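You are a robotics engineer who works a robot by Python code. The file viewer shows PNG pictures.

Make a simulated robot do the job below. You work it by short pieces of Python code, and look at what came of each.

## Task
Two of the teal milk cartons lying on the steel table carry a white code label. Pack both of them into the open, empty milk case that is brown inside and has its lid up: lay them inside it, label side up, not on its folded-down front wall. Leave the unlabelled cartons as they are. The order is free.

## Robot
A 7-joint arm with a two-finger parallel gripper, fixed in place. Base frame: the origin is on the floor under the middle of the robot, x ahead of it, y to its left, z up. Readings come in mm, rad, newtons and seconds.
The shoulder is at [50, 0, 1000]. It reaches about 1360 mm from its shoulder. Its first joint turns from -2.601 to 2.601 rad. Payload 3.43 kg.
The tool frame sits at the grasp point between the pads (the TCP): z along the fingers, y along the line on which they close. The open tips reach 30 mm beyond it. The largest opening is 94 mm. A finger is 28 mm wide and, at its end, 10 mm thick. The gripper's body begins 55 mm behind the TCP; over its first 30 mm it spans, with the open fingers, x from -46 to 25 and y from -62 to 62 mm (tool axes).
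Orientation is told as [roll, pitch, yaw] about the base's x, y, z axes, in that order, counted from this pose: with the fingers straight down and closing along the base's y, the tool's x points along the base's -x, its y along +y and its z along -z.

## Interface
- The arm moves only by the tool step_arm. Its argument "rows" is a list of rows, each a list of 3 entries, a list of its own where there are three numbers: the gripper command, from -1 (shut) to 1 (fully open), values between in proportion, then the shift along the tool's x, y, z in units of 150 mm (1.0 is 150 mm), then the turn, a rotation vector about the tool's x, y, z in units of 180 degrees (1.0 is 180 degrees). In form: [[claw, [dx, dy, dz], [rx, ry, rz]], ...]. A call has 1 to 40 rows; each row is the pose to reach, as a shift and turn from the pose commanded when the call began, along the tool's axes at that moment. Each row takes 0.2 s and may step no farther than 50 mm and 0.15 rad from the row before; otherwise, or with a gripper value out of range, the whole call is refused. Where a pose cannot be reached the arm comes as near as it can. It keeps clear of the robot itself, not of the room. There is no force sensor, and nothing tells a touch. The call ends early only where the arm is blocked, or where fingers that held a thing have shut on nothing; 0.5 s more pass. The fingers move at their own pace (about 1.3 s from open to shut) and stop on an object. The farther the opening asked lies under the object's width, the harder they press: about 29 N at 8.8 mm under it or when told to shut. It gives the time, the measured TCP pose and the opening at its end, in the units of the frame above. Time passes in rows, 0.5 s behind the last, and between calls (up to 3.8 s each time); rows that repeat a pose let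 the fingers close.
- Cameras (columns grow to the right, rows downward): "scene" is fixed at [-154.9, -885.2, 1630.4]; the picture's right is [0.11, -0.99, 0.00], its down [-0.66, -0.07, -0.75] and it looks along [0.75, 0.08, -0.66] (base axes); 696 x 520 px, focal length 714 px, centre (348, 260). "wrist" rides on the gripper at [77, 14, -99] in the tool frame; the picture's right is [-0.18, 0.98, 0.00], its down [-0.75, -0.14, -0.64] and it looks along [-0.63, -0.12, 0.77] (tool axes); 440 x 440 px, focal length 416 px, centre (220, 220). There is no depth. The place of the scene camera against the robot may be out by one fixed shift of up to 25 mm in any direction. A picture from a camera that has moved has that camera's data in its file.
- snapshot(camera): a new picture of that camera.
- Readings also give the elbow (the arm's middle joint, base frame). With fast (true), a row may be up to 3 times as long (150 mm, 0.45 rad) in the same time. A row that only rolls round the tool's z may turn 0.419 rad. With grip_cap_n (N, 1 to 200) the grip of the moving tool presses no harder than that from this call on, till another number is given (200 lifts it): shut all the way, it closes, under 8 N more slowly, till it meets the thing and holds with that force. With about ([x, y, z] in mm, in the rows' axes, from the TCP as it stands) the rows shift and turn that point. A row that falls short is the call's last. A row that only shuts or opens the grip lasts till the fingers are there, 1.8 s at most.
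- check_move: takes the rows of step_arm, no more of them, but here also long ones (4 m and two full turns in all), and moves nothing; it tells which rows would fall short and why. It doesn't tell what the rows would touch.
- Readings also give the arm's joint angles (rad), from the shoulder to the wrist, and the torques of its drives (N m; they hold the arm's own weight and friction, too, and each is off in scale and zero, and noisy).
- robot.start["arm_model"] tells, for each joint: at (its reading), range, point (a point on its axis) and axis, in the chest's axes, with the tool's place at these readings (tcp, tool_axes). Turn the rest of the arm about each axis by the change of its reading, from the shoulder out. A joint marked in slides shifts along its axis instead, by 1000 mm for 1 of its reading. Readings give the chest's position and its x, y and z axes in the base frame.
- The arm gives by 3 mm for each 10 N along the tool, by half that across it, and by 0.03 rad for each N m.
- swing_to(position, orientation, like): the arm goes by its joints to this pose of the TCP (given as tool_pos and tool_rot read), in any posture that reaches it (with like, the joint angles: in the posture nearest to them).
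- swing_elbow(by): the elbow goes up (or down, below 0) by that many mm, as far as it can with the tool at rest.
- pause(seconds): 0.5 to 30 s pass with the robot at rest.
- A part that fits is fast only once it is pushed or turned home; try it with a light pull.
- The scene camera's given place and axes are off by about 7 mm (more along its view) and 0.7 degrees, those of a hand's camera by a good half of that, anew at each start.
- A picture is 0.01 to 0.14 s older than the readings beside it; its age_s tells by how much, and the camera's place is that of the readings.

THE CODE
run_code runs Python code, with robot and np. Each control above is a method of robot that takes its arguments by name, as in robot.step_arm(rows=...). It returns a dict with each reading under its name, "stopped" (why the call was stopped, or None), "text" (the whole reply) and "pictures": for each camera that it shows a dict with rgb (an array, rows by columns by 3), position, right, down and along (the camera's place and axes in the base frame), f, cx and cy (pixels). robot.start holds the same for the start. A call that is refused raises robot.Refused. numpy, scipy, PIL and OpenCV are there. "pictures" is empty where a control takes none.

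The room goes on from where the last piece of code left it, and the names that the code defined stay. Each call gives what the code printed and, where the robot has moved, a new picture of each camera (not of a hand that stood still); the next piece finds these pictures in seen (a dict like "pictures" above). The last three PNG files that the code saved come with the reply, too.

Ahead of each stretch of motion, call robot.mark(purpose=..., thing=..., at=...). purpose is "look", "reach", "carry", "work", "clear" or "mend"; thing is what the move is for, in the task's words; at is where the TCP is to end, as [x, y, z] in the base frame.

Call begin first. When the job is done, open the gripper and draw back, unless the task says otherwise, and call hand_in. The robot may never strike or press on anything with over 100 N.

Request:
begin()

```text
The code runs in /workdir/runs/start0.
clock: 0.0
tool_pos: [8.0, -793.4, 1040.2]
tool_rot: [0.001, 0.0, -0.001]
gripper_width: 93.8
joint angles: [1.623, 1.864, 0.155, 0.175, 0.0, -1.864, -1.623]
joint torques: [-3.09, 26.07, 14.96, 8.83, -0.16, 0.22, 0.19]
elbow: [13.5, -697.0, 1209.4]
chest position: [0.7, 0.7, 999.4]
chest axes: [[1.0, 0.0, 0.0], [0.0, 1.0, 0.0], [0.0, 0.0, 1.0]]
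at 0 s; pictures: scene, wrist
```

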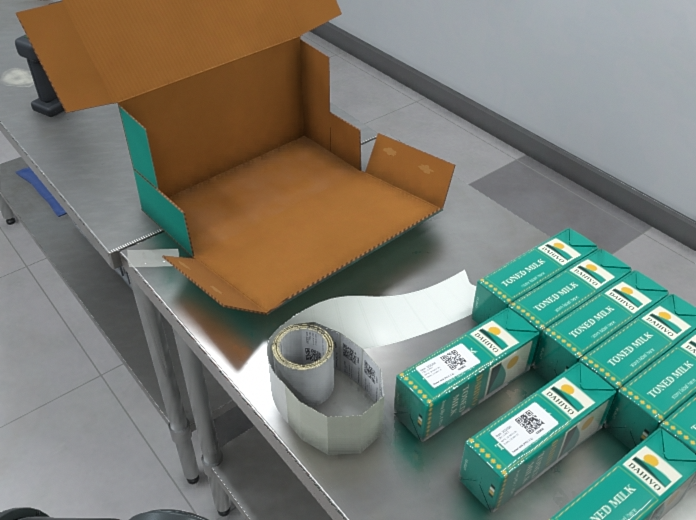

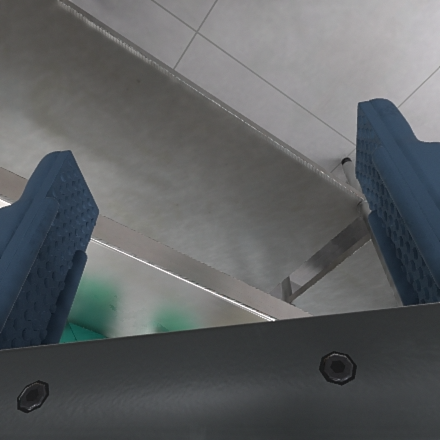

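```python
from PIL import Image
import cv2
s=robot.start
for k,v in s.items():
    if k!='pictures': print(k,v)
for c,p in s['pictures'].items():
    print(c,{k:v for k,v in p.items() if k!='rgb'})
im=Image.fromarray(s['pictures']['scene']['rgb'].astype('uint8'))
im.save('scene0_raw.png')
im.crop((370,210,696,520)).resize((326*4,310*4),Image.LANCZOS).save('a.png')
im.crop((0,0,480,340)).resize((480*3,340*3),Image.LANCZOS).save('b.png')
Image.fromarray(s['pictures']['wrist']['rgb'].astype('uint8')).resize((880,880),Image.LANCZOS).save('c.png')
```

```text
stopped None
text clock: 0.0
tool_pos: [8.0, -793.4, 1040.2]
tool_rot: [0.001, 0.0, -0.001]
gripper_width: 93.8
joint angles: [1.623, 1.864, 0.155, 0.175, 0.0, -1.864, -1.623]
joint torques: [-3.09, 26.07, 14.96, 8.83, -0.16, 0.22, 0.19]
elbow: [13.5, -697.0, 1209.4]
chest position: [0.7, 0.7, 999.4]
chest axes: [[1.0, 0.0, 0.0], [0.0, 1.0, 0.0], [0.0, 0.0, 1.0]]
clock 0.0
tool_pos [8.0, -793.4, 1040.2]
tool_rot [0.001, 0.0, -0.001]
gripper_width 93.8
joint angles [1.623, 1.864, 0.155, 0.175, 0.0, -1.864, -1.623]
joint torques [-3.09, 26.07, 14.96, 8.83, -0.16, 0.22, 0.19]
elbow [13.5, -697.0, 1209.4]
chest position [0.7, 0.7, 999.4]
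chest axes [[1.0, 0.0, 0.0], [0.0, 1.0, 0.0], [0.0, 0.0, 1.0]]
arm_model {'at': [1.62228, 1.86436, 0.15464, 0.17488, 0.0, -1.86454, -1.62228], 'range': [[-2.56563, 2.56563], [0.66323, 2.40855], [0.0, 0.33161], [0.0, 0.33161], [-2.86234, 2.86234], [-2.00713, 2.00713], [-3.00197, 3.00197]], 'point': [[50.0, 0.0, -130.0], [50.0, 0.0, 0.0], [23.6, -511.0, 154.7], [14.0, -697.3, 211.1], [14.0, -697.3, 211.1], [9.1, -792.9, 240.1], [9.1, -792.9, 175.1]], 'axis': [[0.0, 0.0, -1.0], [-0.9987, 0.0515, 0.0], [-0.0493, -0.9559, 0.2894], [-0.0493, -0.9559, 0.2894], [-0.0493, -0.9559, 0.2894], [-0.9987, 0.0516, 0.0001], [-0.0001, 0.0, -1.0]], 'slides': [False, False, True, True, False, False, False], 'tcp': [9.1, -792.9, 40.1], 'tool_axes': [[-1.0, 0.0, 0.0001], [0.0, 1.0, 0.0], [-0.0001, 0.0, -1.0]]}
scene {'position': array([-154.9, -885.2, 1630.4]), 'right': array([ 0.1052, -0.9945,  0.    ]), 'down': array([-0.6586, -0.0696, -0.7493]), 'along': array([ 0.7451,  0.0788, -0.6622]), 'f': 714.3, 'cx': 348.0, 'cy': 260.0, 'age_s': 0.05}
wrist {'position': array([ -68.5, -779.8, 1140.3]), 'right': array([ 0.1829,  0.9831, -0.0022]), 'down': array([ 0.7544, -0.139 ,  0.6415]), 'along': array([ 0.6304, -0.119 , -0.7671]), 'f': 416.4, 'cx': 220.0, 'cy': 220.0, 'age_s': 0.019}
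at 0 s; pictures: a.png, b.png, c.png
```

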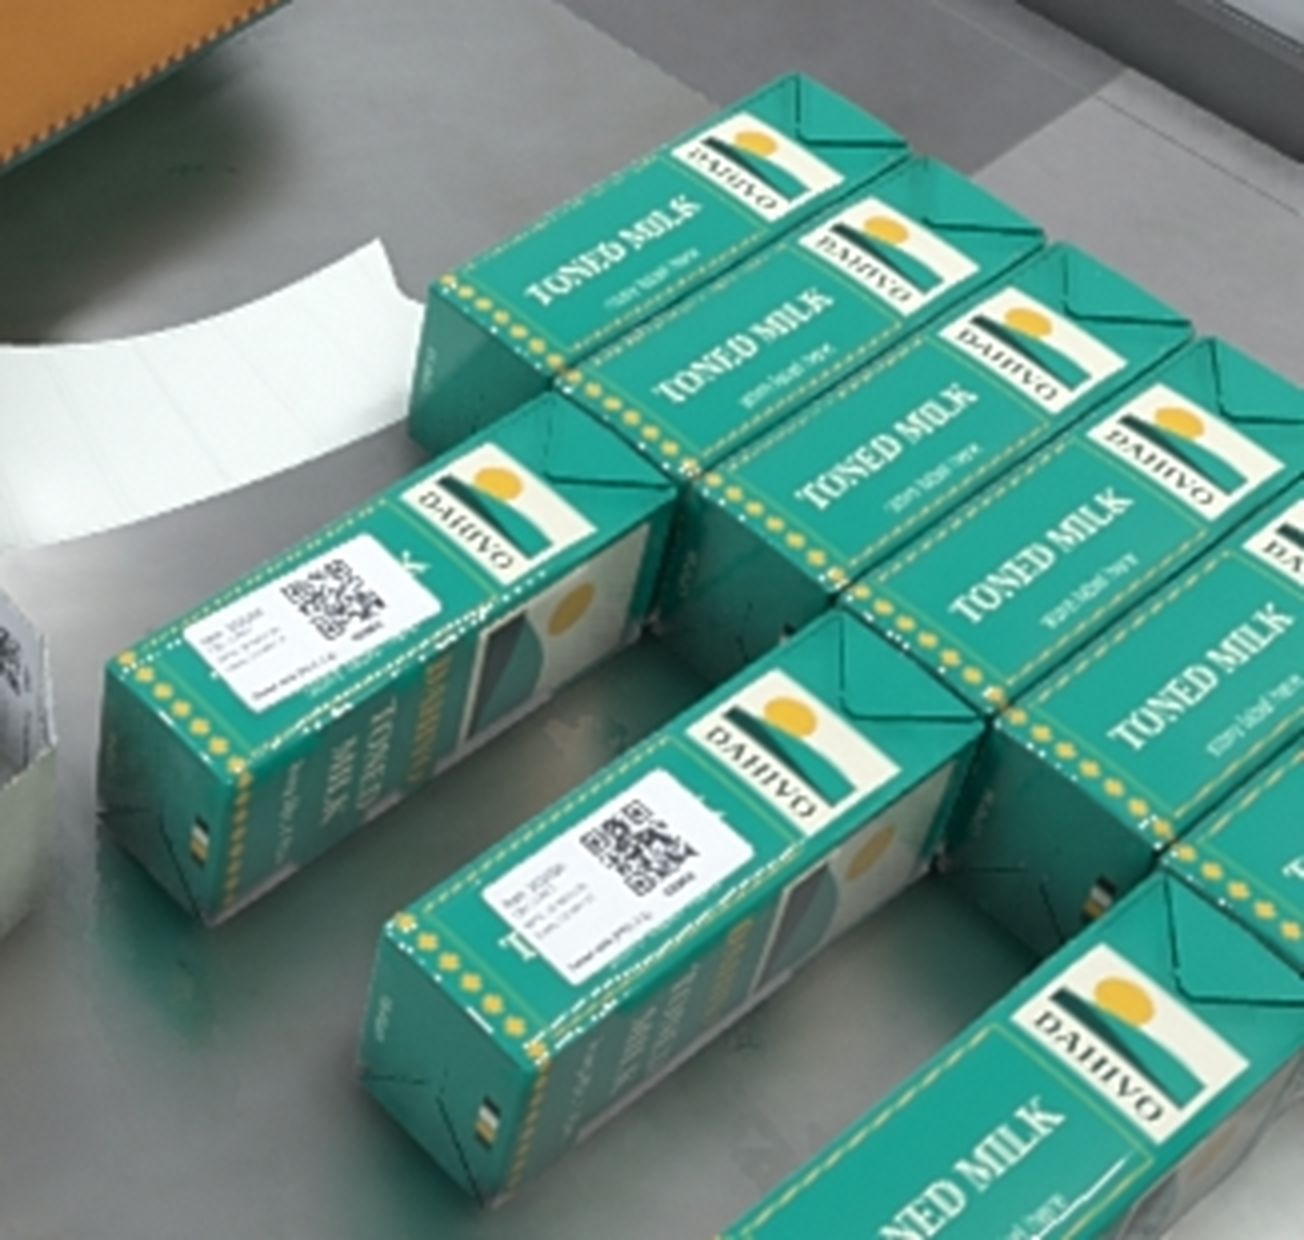

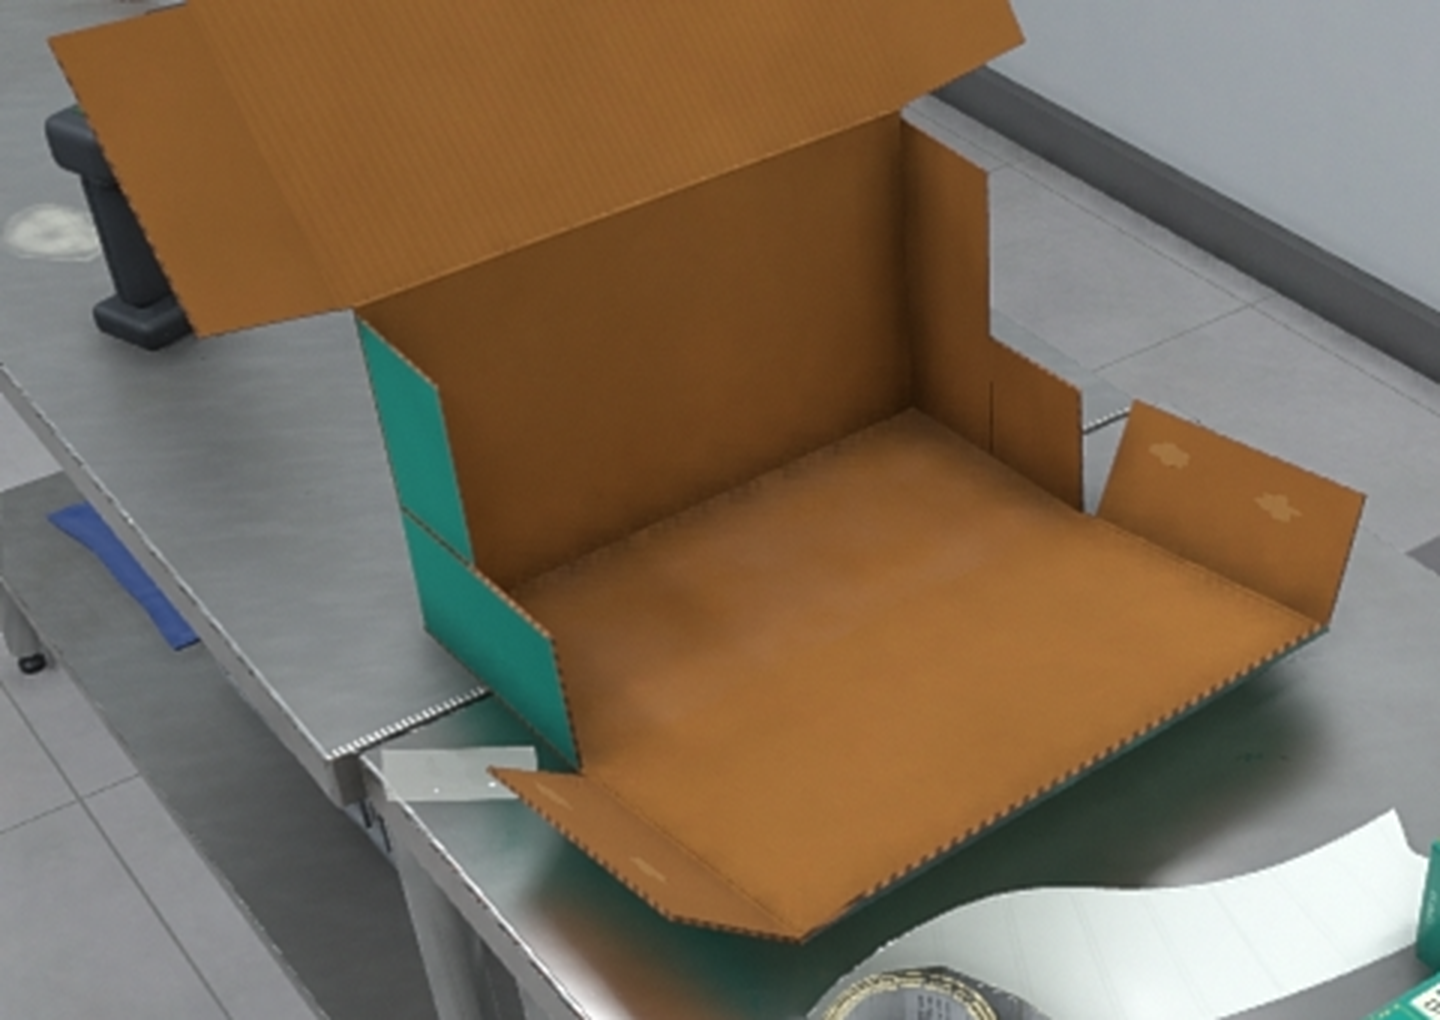

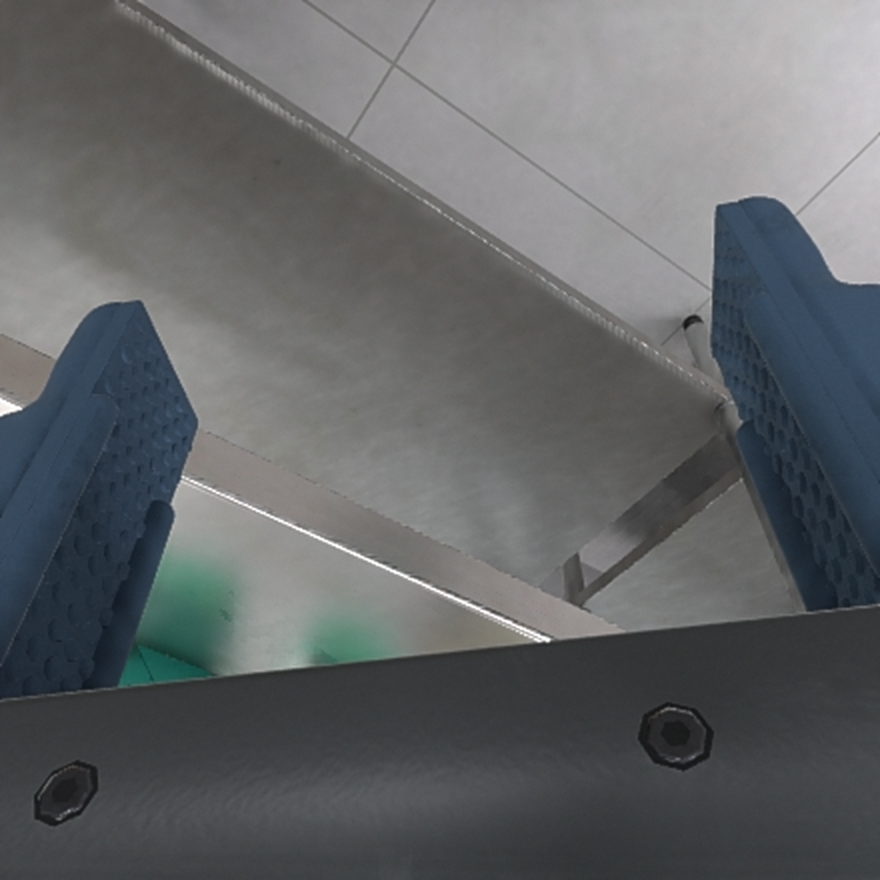

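```python
S0=s['pictures']['scene']; W0=s['pictures']['wrist']
def ray(c,u,v):
    d=c['along']+c['right']*(u-c['cx'])/c['f']+c['down']*(v-c['cy'])/c['f']
    return d/np.linalg.norm(d)
def onz(c,u,v,z):
    d=ray(c,u,v); t=(z-c['position'][2])/d[2]; return c['position']+t*d
def proj(c,p):
    q=np.array(p,float)-c['position']; z=q@c['along']
    return np.array([c['cx']+c['f']*(q@c['right'])/z, c['cy']+c['f']*(q@c['down'])/z])
def crop(c,box,k,name,grid=None):
    from PIL import ImageDraw
    im=Image.fromarray(c['rgb'].astype('uint8')).crop(box).resize(((box[2]-box[0])*k,(box[3]-box[1])*k),Image.BICUBIC)
    if grid:
        d=ImageDraw.Draw(im)
        for x in range((box[0]//grid+1)*grid,box[2],grid):
            d.line([((x-box[0])*k,0),((x-box[0])*k,8)],fill='red'); d.text(((x-box[0])*k+2,8),str(x),fill='red')
        for y in range((box[1]//grid+1)*grid,box[3],grid):
            d.line([(0,(y-box[1])*k),(8,(y-box[1])*k)],fill='red'); d.text((10,(y-box[1])*k-4),str(y),fill='red')
    im.save(name)
np.set_printoptions(precision=1,suppress=True)
crop(S0,(100,230,400,520),4,'a.png',20)
crop(W0,(0,180,320,360),4,'b.png',20)
```

```text
at 0 s; pictures: a.png, b.png
```

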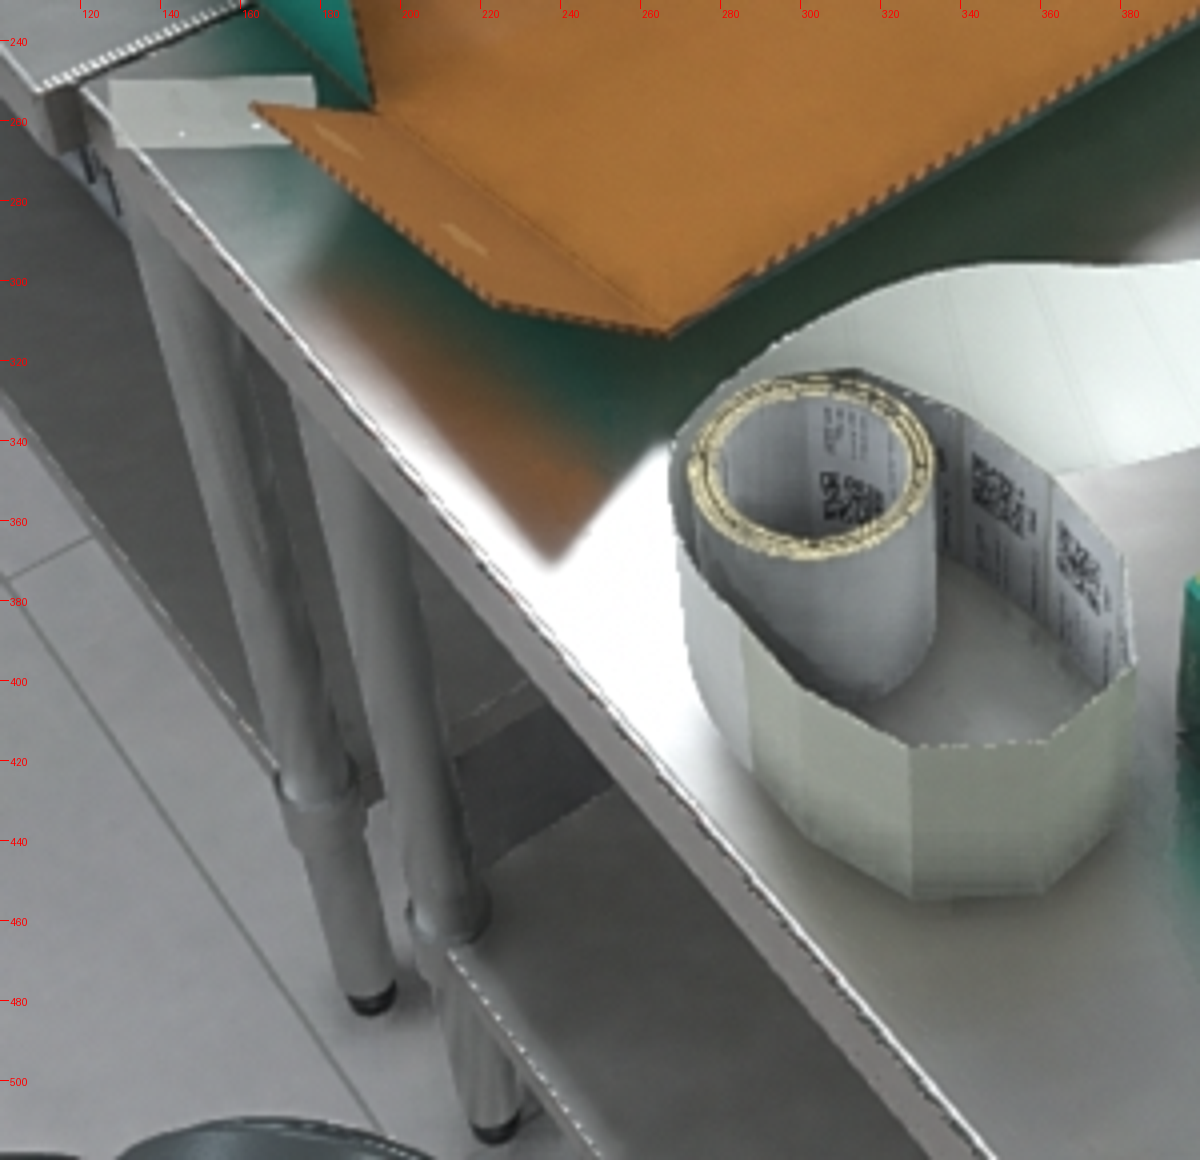

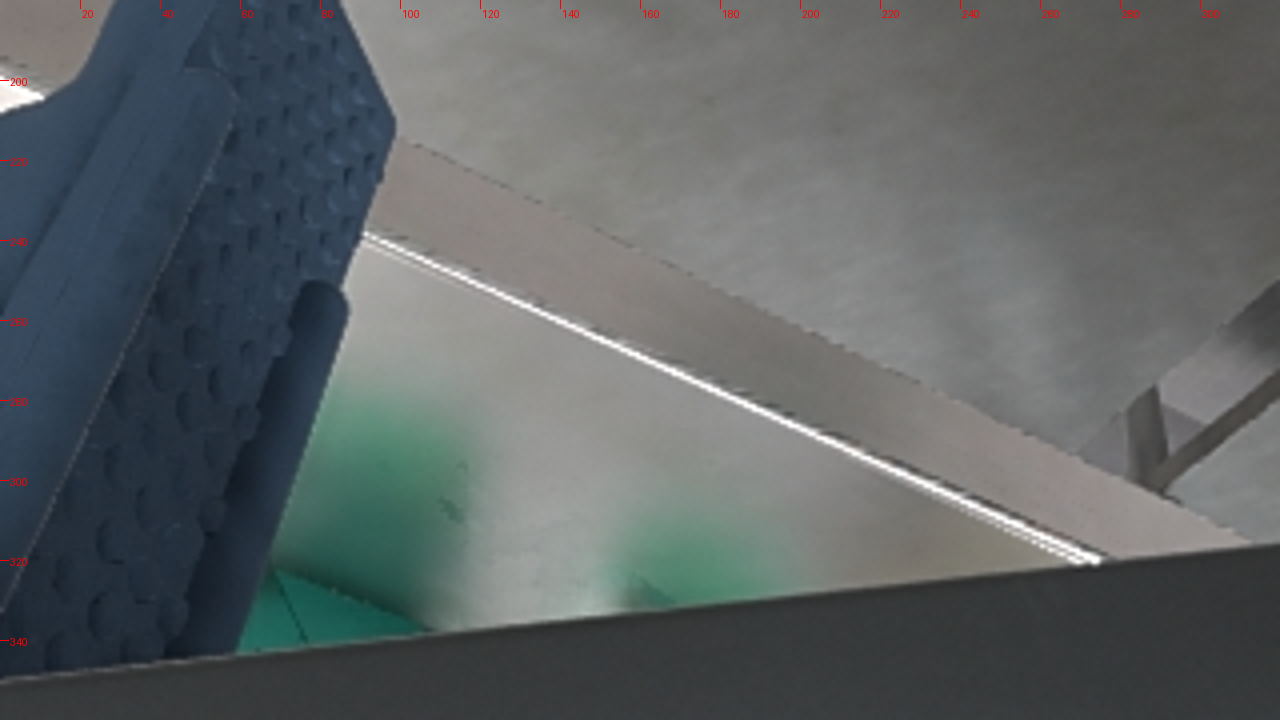

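```python
e_s=[(100+150/4,230+167/4),(100+992/4,230+1158/4)]
e_w=[(365/4,180+236/4),(1098/4,180+560/4)]
for z in (800,850,880,900,920,950):
    A=[onz(S0,*p,z) for p in e_s]; B=[onz(W0,*p,z) for p in e_w]
    d=(A[1]-A[0]); d/=np.linalg.norm(d); n=np.array([-d[1],d[0],0])
    print(z,A,B,[round((b-A[0])@n,1) for b in B], np.degrees(np.arctan2(d[1],d[0])))
print('feet',onz(S0,100+372/4,230+1000/4,0),onz(S0,100+495/4,230+1130/4,0),onz(W0,346,161,0))
```

```text
800 [array([ 710.9, -428.8,  800. ]), array([ 294.6, -837.6,  800. ])] [array([ 212.3, -978. ,  800. ]), array([ 395.1, -793. ,  800. ])] [np.float64(42.4), np.float64(38.5)] -135.51459934087907
850 [array([ 658.7, -456.3,  850. ]), array([ 267.6, -840.5,  850. ])] [array([ 171. , -948.9,  850. ]), array([ 327., -791.,  850.])] [np.float64(9.7), np.float64(6.3)] -135.51459934087907
880 [array([ 627.5, -472.8,  880. ]), array([ 251.3, -842.2,  880. ])] [array([ 146.3, -931.4,  880. ]), array([ 286.1, -789.9,  880. ])] [np.float64(-10.0), np.float64(-13.0)] -135.51459934087907
900 [array([ 606.6, -483.8,  900. ]), array([ 240.5, -843.4,  900. ])] [array([ 129.8, -919.8,  900. ]), array([ 258.8, -789.1,  900. ])] [np.float64(-23.1), np.float64(-25.9)] -135.51459934087907
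920 [array([ 585.8, -494.8,  920. ]), array([ 229.7, -844.5,  920. ])] [array([ 113.3, -908.1,  920. ]), array([ 231.6, -788.3,  920. ])] [np.float64(-36.2), np.float64(-38.7)] -135.51459934087907
950 [array([ 554.5, -511.2,  950. ]), array([ 213.4, -846.2,  950. ])] [array([  88.5, -890.6,  950. ]), array([ 190.7, -787.2,  950. ])] [np.float64(-55.8), np.float64(-58.0)] -135.51459934087904
feet [ 793.5 -386.5    0. ] [ 713.9 -485.7    0. ] [ 700.2 -516.6    0. ]
at 0 s; pictures: none, as the robot has not moved
```

```python
crop(S0,(385,295,555,455),7,'a.png',10)
crop(S0,(450,350,630,520),7,'b.png',10)
```

```text
at 0 s; pictures: a.png, b.png
```

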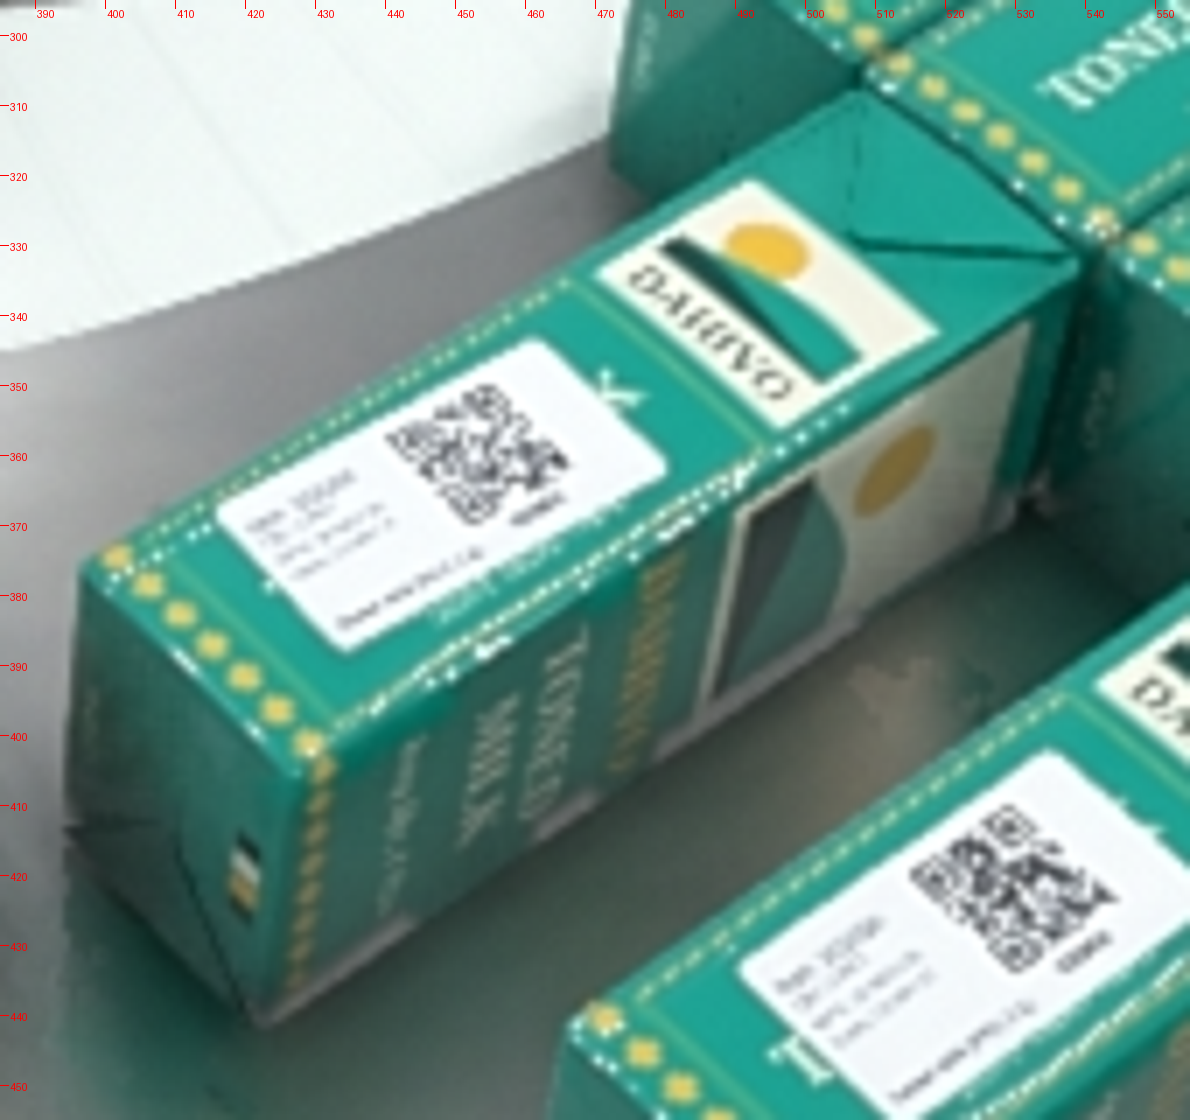

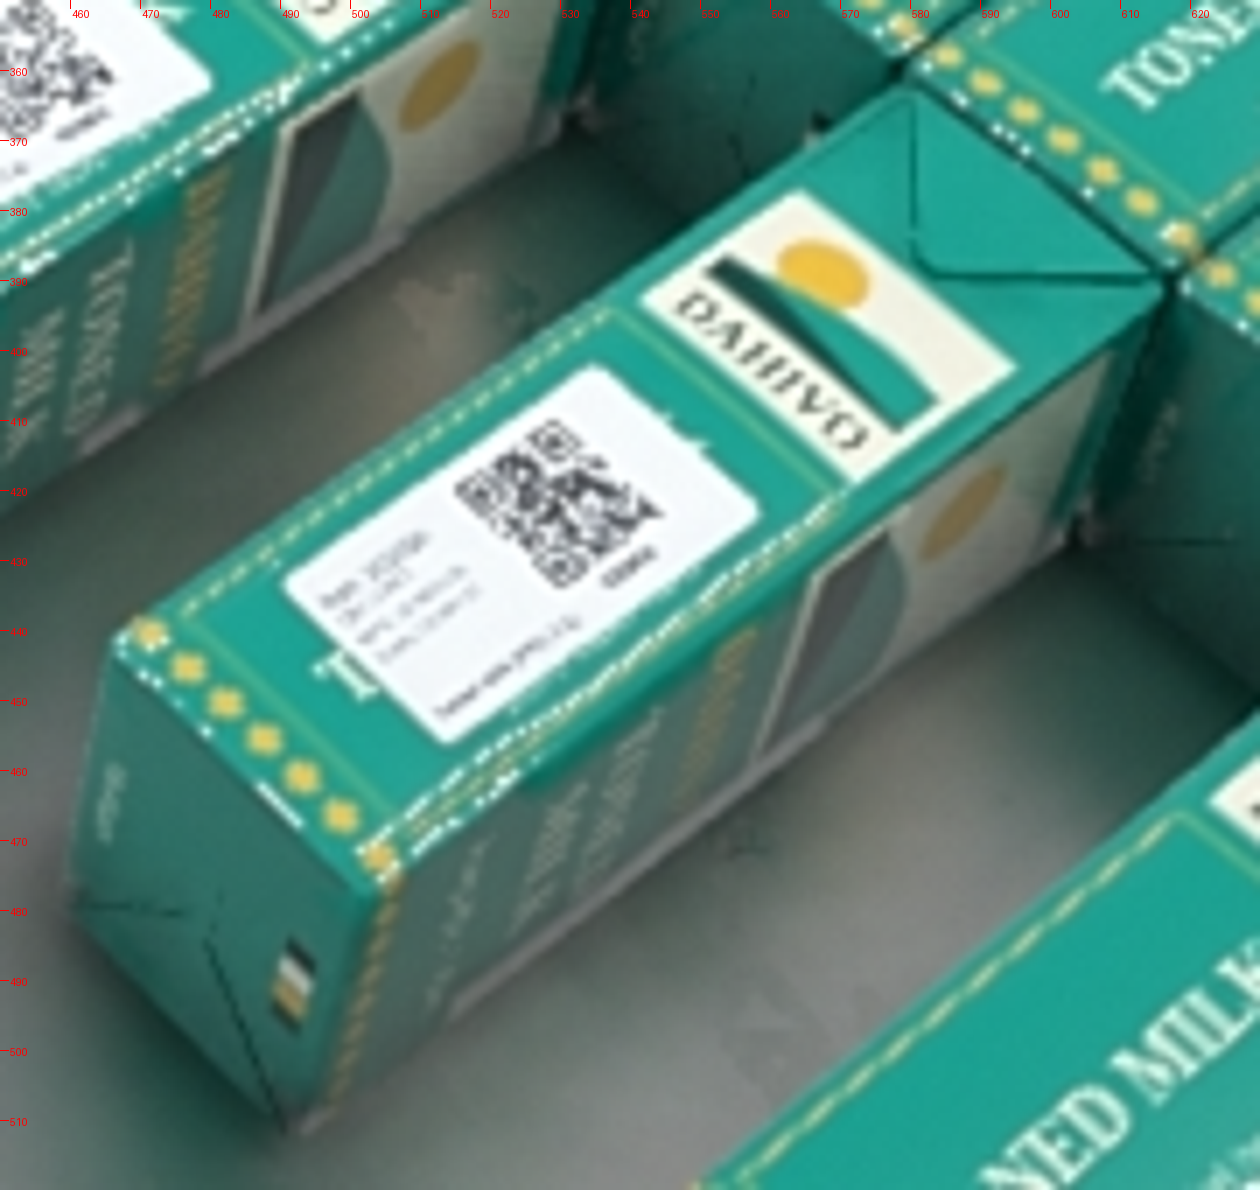

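```python
from scipy.optimize import least_squares
ZT=862
def c1(x,y): return (385+x/7,295+y/7)
def c2(x,y): return (450+x/7,350+y/7)
# corners: (sl,sw,top): sl=-1 near end, +1 far end; sw=+1 toward case
obs1={(-1,1,1):c1(78,563),(1,1,1):c1(862,85),(1,-1,1):c1(1090,258),(-1,-1,1):c1(298,780),(-1,-1,0):c1(260,1035),(-1,1,0):c1(60,835),(1,-1,0):c1(1035,510)}
obs2={(-1,1,1):c2(112,635),(1,1,1):c2(907,78),(1,-1,1):c2(1174,285),(-1,-1,1):c2(365,893),(-1,-1,0):c2(297,1145),(-1,1,0):c2(66,905),(1,-1,0):c2(1082,535)}
def boxpt(cx,cy,a,L,W,H,k,z0):
    u=np.array([np.cos(a),np.sin(a),0]); v=np.array([-np.sin(a),np.cos(a),0])
    return np.array([cx,cy,z0])+u*k[0]*L/2+v*k[1]*W/2+np.array([0,0,H*k[2]])
for o in (obs1,obs2):
    r=least_squares(lambda p:np.concatenate([proj(S0,boxpt(*p,k,ZT))-np.array(uv) for k,uv in o.items()]),[400,-1000,-0.8,200,60,80])
    print(r.x,np.degrees(r.x[2]),r.fun)
def cb(x,y): return (x/3,y/3)
for n,p in dict(backL=cb(427,630),frontL=cb(580,770),frontR=cb(1087,514),backR=cb(912,408),flapL=cb(803,940),flapR=cb(1328,628)).items():
    print(n,onz(S0,*p,ZT+2))
crop(S0,(100,80,280,320),5,'a.png',10)
crop(S0,(280,20,470,240),5,'b.png',10)
```

```text
[ 463.  -977.6   -0.8  200.8   57.6   75. ] -46.854232918680964 [-0.1  0.9  0.8 -0.4  0.5 -0.4 -0.4  0.2  0.7  0.3 -0.1 -1.2 -1.4  0.6]
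[  375.  -1061.2    -0.8   199.4    57.3    75.7] -47.17782000198948 [-0.3  1.   1.  -0.1  0.3 -0.6  0.3  0.1  0.6 -0.1 -0.6 -1.1 -1.3  0.7]
backL [ 801.5 -420.1  864. ]
frontL [ 689.1 -542.6  864. ]
frontR [ 961.3 -794.3  864. ]
backR [1073.6 -666.1  864. ]
flapL [ 575.2 -687.3  864. ]
flapR [ 859.  -945.7  864. ]
at 0 s; pictures: a.png, b.png
```

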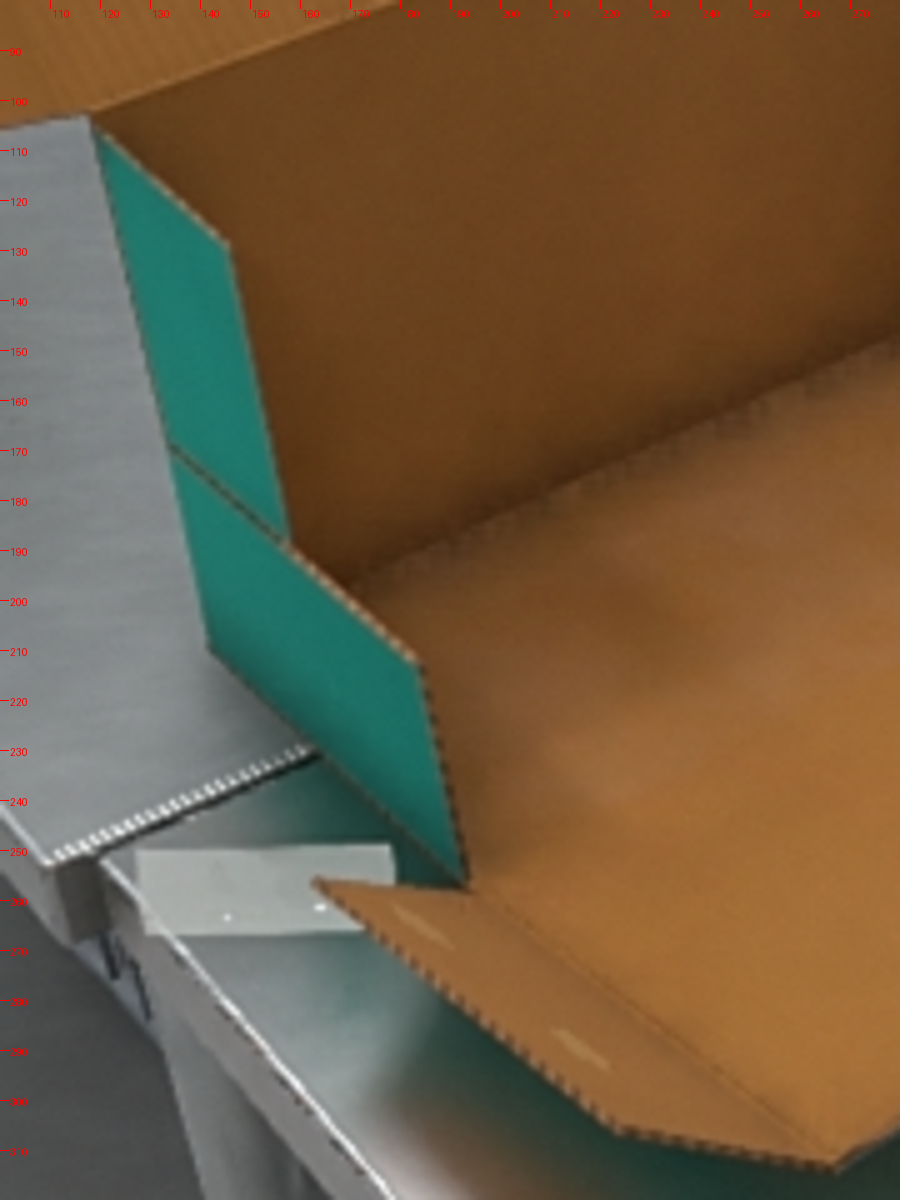

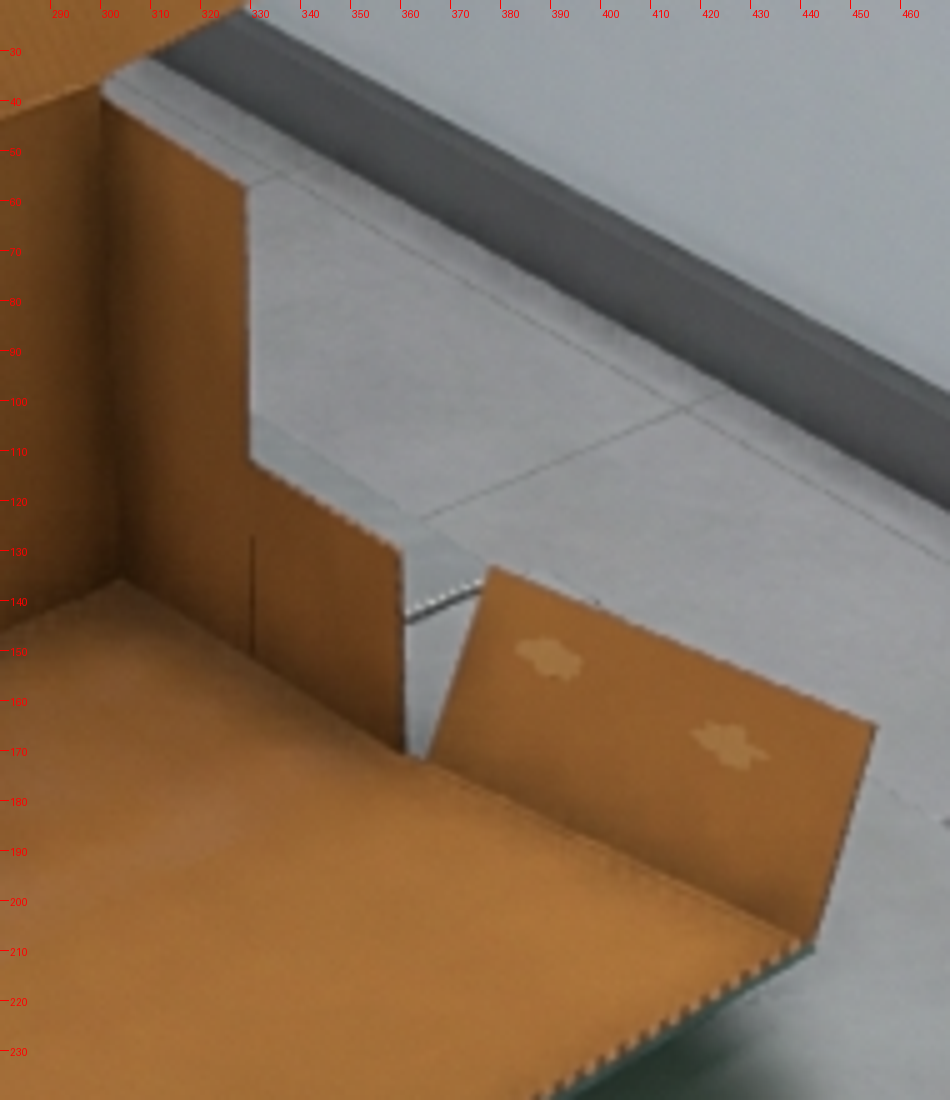

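```python
def ca(x,y): return (100+x/5,80+y/5)
def cbb(x,y): return (280+x/5,20+y/5)
# params: x0,y0,ang,L,D,H,hlow,wflap
def casept(p,u,w,h,zt=None):
    a=p[2]; U=np.array([np.cos(a),np.sin(a),0]); Wd=np.array([np.sin(a),-np.cos(a),0])
    return np.array([p[0],p[1],ZT if zt is None else zt])+U*u+Wd*w+np.array([0,0,h])
def case_model(p):
    L,D,H,hl,wf=p[3:8]
    return dict(bl0=(0,0,0),fl0=(0,D,2),fl1=(0,D,hl),bl1=(0,0,hl),ml1=(0,wf,hl),ml2=(0,wf,H),bl2=(0,0,H),br0=(L,0,3),fr0=(L,D,3),fr1=(L,D,hl),mr1=(L,wf,hl),mr2=(L,wf,H),br2=(L,0,H),mr0=(L,wf,3))
cobs=dict(bl0=ca(208,648),fl0=ca(468,888),fl1=ca(421,662),bl1=ca(168,443),ml1=ca(290,542),ml2=ca(229,242),bl2=ca(92,120),br0=cbb(121,578),fr0=cbb(406,755),fr1=cbb(402,550),mr1=cbb(251,460),mr2=cbb(247,186),br2=cbb(101,92),mr0=cbb(253,658))
def res(p):
    m=case_model(p); return np.concatenate([proj(S0,casept(p,*m[k]))-np.array(v) for k,v in cobs.items()])
r=least_squares(res,[800,-420,-0.74,370,168,205,85,85]); PC=r.x
print(PC,np.degrees(PC[2]),r.fun)
def tocase(P,p=None):
    p=PC if p is None else p
    a=p[2]; U=np.array([np.cos(a),np.sin(a),0]); Wd=np.array([np.sin(a),-np.cos(a),0]); q=np.array(P,float)-np.array([p[0],p[1],ZT])
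    return np.array([q@U,q@Wd,q[2]])
def on_u(c,px,u):
    o=tocase(c['position']); d=tocase(c['position']+ray(c,*px))-o
    return o+d*(u-o[0])/d[0]
print('lid edge',on_u(S0,cb(186,2),0),on_u(S0,cb(345,305),0))
for u in (-60,-80): print('lid flap',on_u(S0,cb(48,40),u),on_u(S0,cb(198,337),u))
print('front wall',on_u(S0,cb(803,940),0),on_u(S0,cb(1328,628),PC[3]))
print('shoulder',tocase([50,0,1000]),'c1',tocase([463,-977.6,ZT]),'c2',tocase([375,-1061,ZT]))
print('roll',onz(S0,303,346,ZT+80),onz(S0,328,454,ZT),onz(S0,328,416,ZT+70))
```

```text
[ 804.  -419.4   -0.7  366.   167.7  205.3   91.1   84.3] -42.496011946638525 [ 1.   0.4  0.3 -1.6  1.4  0.3 -1.3 -1.7 -0.   0.5 -1.1 -1.2 -0.6  2.2
  0.1 -0.1 -1.  -0.1  0.3  0.3  0.5  0.7  0.3 -2.  -0.4  1.4  0.8  1.1]
lid edge [   0.  -120.5  337.6] [  0.   -6.8 210.5]
lid flap [ -60.  -164.4  320.3] [-60.  -66.  188.9]
lid flap [-80.  -94.9 347.3] [-80.   -2.4 223.8]
front wall [  0.  371.4  25.1] [366.  375.3  31.3]
shoulder [-839.3  200.1  138. ] c1 [125.6 641.9   0. ] c2 [117.1 762.9   0. ]
roll [ 448.2 -763.4  942. ] [ 345.1 -807.3  862. ] [ 351.1 -807.9  932. ]
at 0 s; pictures: none, as the robot has not moved
```

```python
from scipy.spatial.transform import Rotation as Rot, Slerp
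from scipy.interpolate import CubicSpline
R0=np.diag([-1.,1.,-1.])
def Rm(rpy): return Rot.from_euler('xyz',rpy).as_matrix()@R0
def Ryaw(deg): return Rm([0,0,np.radians(deg)])
cmd=dict(p=np.array([8.5,-793.2,1040.1]),R=Rm([0,0,0]),g=1.0)
def g_of(w): return w/94*2-1
def rows_from(poses):
    rows=[]
    for p,R,g in poses:
        d=cmd['R'].T@(np.array(p)-cmd['p'])/150
        rv=Rot.from_matrix(cmd['R'].T@R).as_rotvec()/np.pi
        rows.append([float(g),[float(x) for x in d],[float(x) for x in rv]])
    return rows
def rounded(pts,rad):
    pts=[np.array(p,float) for p in pts]; out=[pts[0]]
    for i in range(1,len(pts)-1):
        a,b,c=pts[i-1],pts[i],pts[i+1]
        r=rad[i-1] if hasattr(rad,'__len__') else rad
        la=np.linalg.norm(a-b); lc=np.linalg.norm(c-b)
        ra=min(r,la*(0.95 if i==1 else 0.5)); rc=min(r,lc*(0.95 if i==len(pts)-2 else 0.5))
        p0=b+(a-b)/la*ra; p2=b+(c-b)/lc*rc
        for t in np.linspace(0,1,20): out.append((1-t)**2*p0+2*t*(1-t)*b+t*t*p2)
    out.append(pts[-1]); return np.array(out)
def plan(pts,R=None,g=None,vmax=42,acc=10,rad=50,rspan=(0,1),gspan=(0,1)):
    R=cmd['R'] if R is None else R; g=cmd['g'] if g is None else g
    P=rounded([cmd['p']]+list(pts),rad); sl=np.r_[0,np.cumsum(np.linalg.norm(np.diff(P,axis=0),axis=1))]; L=sl[-1]
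    n=1
    while True:
        v=np.array([min(vmax,acc*(i+1),acc*(n-i)) for i in range(n)],float)
        if v.sum()>=L: break
        n+=1
    ss=np.cumsum(v)/v.sum()
    sp=Slerp([0,1],Rot.from_matrix([cmd['R'],R])); out=[]
    for f in ss:
        p=np.array([np.interp(f*L,sl,P[:,k]) for k in range(3)])
        fr=np.clip((f-rspan[0])/(rspan[1]-rspan[0]),0,1); fg=np.clip((f-gspan[0])/(gspan[1]-gspan[0]),0,1)
        out.append((p,sp(fr).as_matrix(),cmd['g']+(g-cmd['g'])*fg))
    return out
def run(poses,**kw):
    global last
    last=robot.step_arm(rows=rows_from(poses),**kw)
    cmd.update(p=np.array(poses[-1][0],float),R=poses[-1][1],g=poses[-1][2])
    print(last['text']); print('stopped:',last['stopped'],' cmd',cmd['p'])
    return last
def Uv(deg): a=np.radians(deg); return np.array([np.cos(a),np.sin(a),0.])
C1=np.array([463,-977.6,0.]); 
tgt=C1-60*Uv(-47)+[0,0,1040]
ps=plan([tgt],Ryaw(-47))
print(len(ps),robot.check_move(rows=rows_from(ps))['text'])
robot.mark(purpose='reach',thing='labelled milk carton nearer the case',at=[463,-978,922])
run(ps)
```

```text
14 every row is in reach
clock: 3.3
tool_pos: [424.0, -933.5, 1040.0]
tool_rot: [0.001, 0.004, -0.827]
gripper_width: 93.8
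joint angles: [1.19, 1.805, 0.258, 0.276, -0.002, -1.81, -0.365]
joint torques: [-2.76, 32.99, 12.44, 7.04, -0.02, 0.28, 0.14]
elbow: [386.9, -845.5, 1218.2]
joints allow a turn about the tool's z of: [3.316, -2.618]
chest position: [0.7, 0.7, 999.4]
chest axes: [[1.0, 0.0, 0.0], [0.0, 1.0, 0.0], [0.0, 0.0, 1.0]]
stopped: None  cmd [ 422.1 -933.7 1040. ]
at 3 s; pictures: scene, wrist
```

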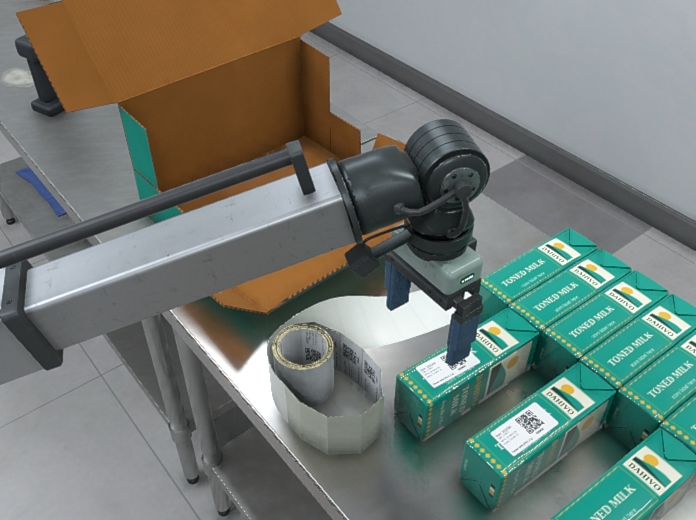

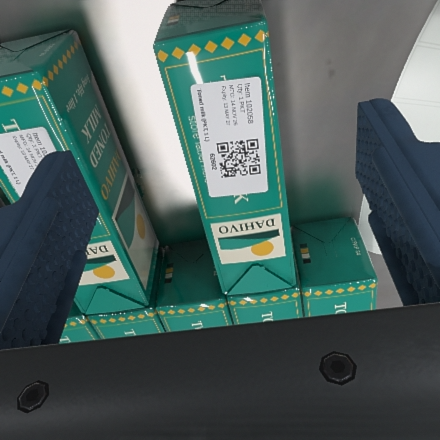

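```python
S1=seen['scene']; W1=seen['wrist']
crop(W1,(130,0,330,180),6,'a.png',10)
crop(W1,(150,150,390,330),5,'b.png',10)
crop(S1,(260,105,510,375),5,'c.png',10)
print({k:v for k,v in W1.items() if k!='rgb'})
```

```text
{'position': array([ 381.6, -868.1, 1139.4]), 'right': array([ 0.8,  0.5, -0. ]), 'down': array([ 0.4, -0.7,  0.6]), 'along': array([ 0.3, -0.5, -0.8]), 'f': 416.4, 'cx': 220.0, 'cy': 220.0, 'age_s': 0.021}
at 3 s; pictures: a.png, b.png, c.png
```

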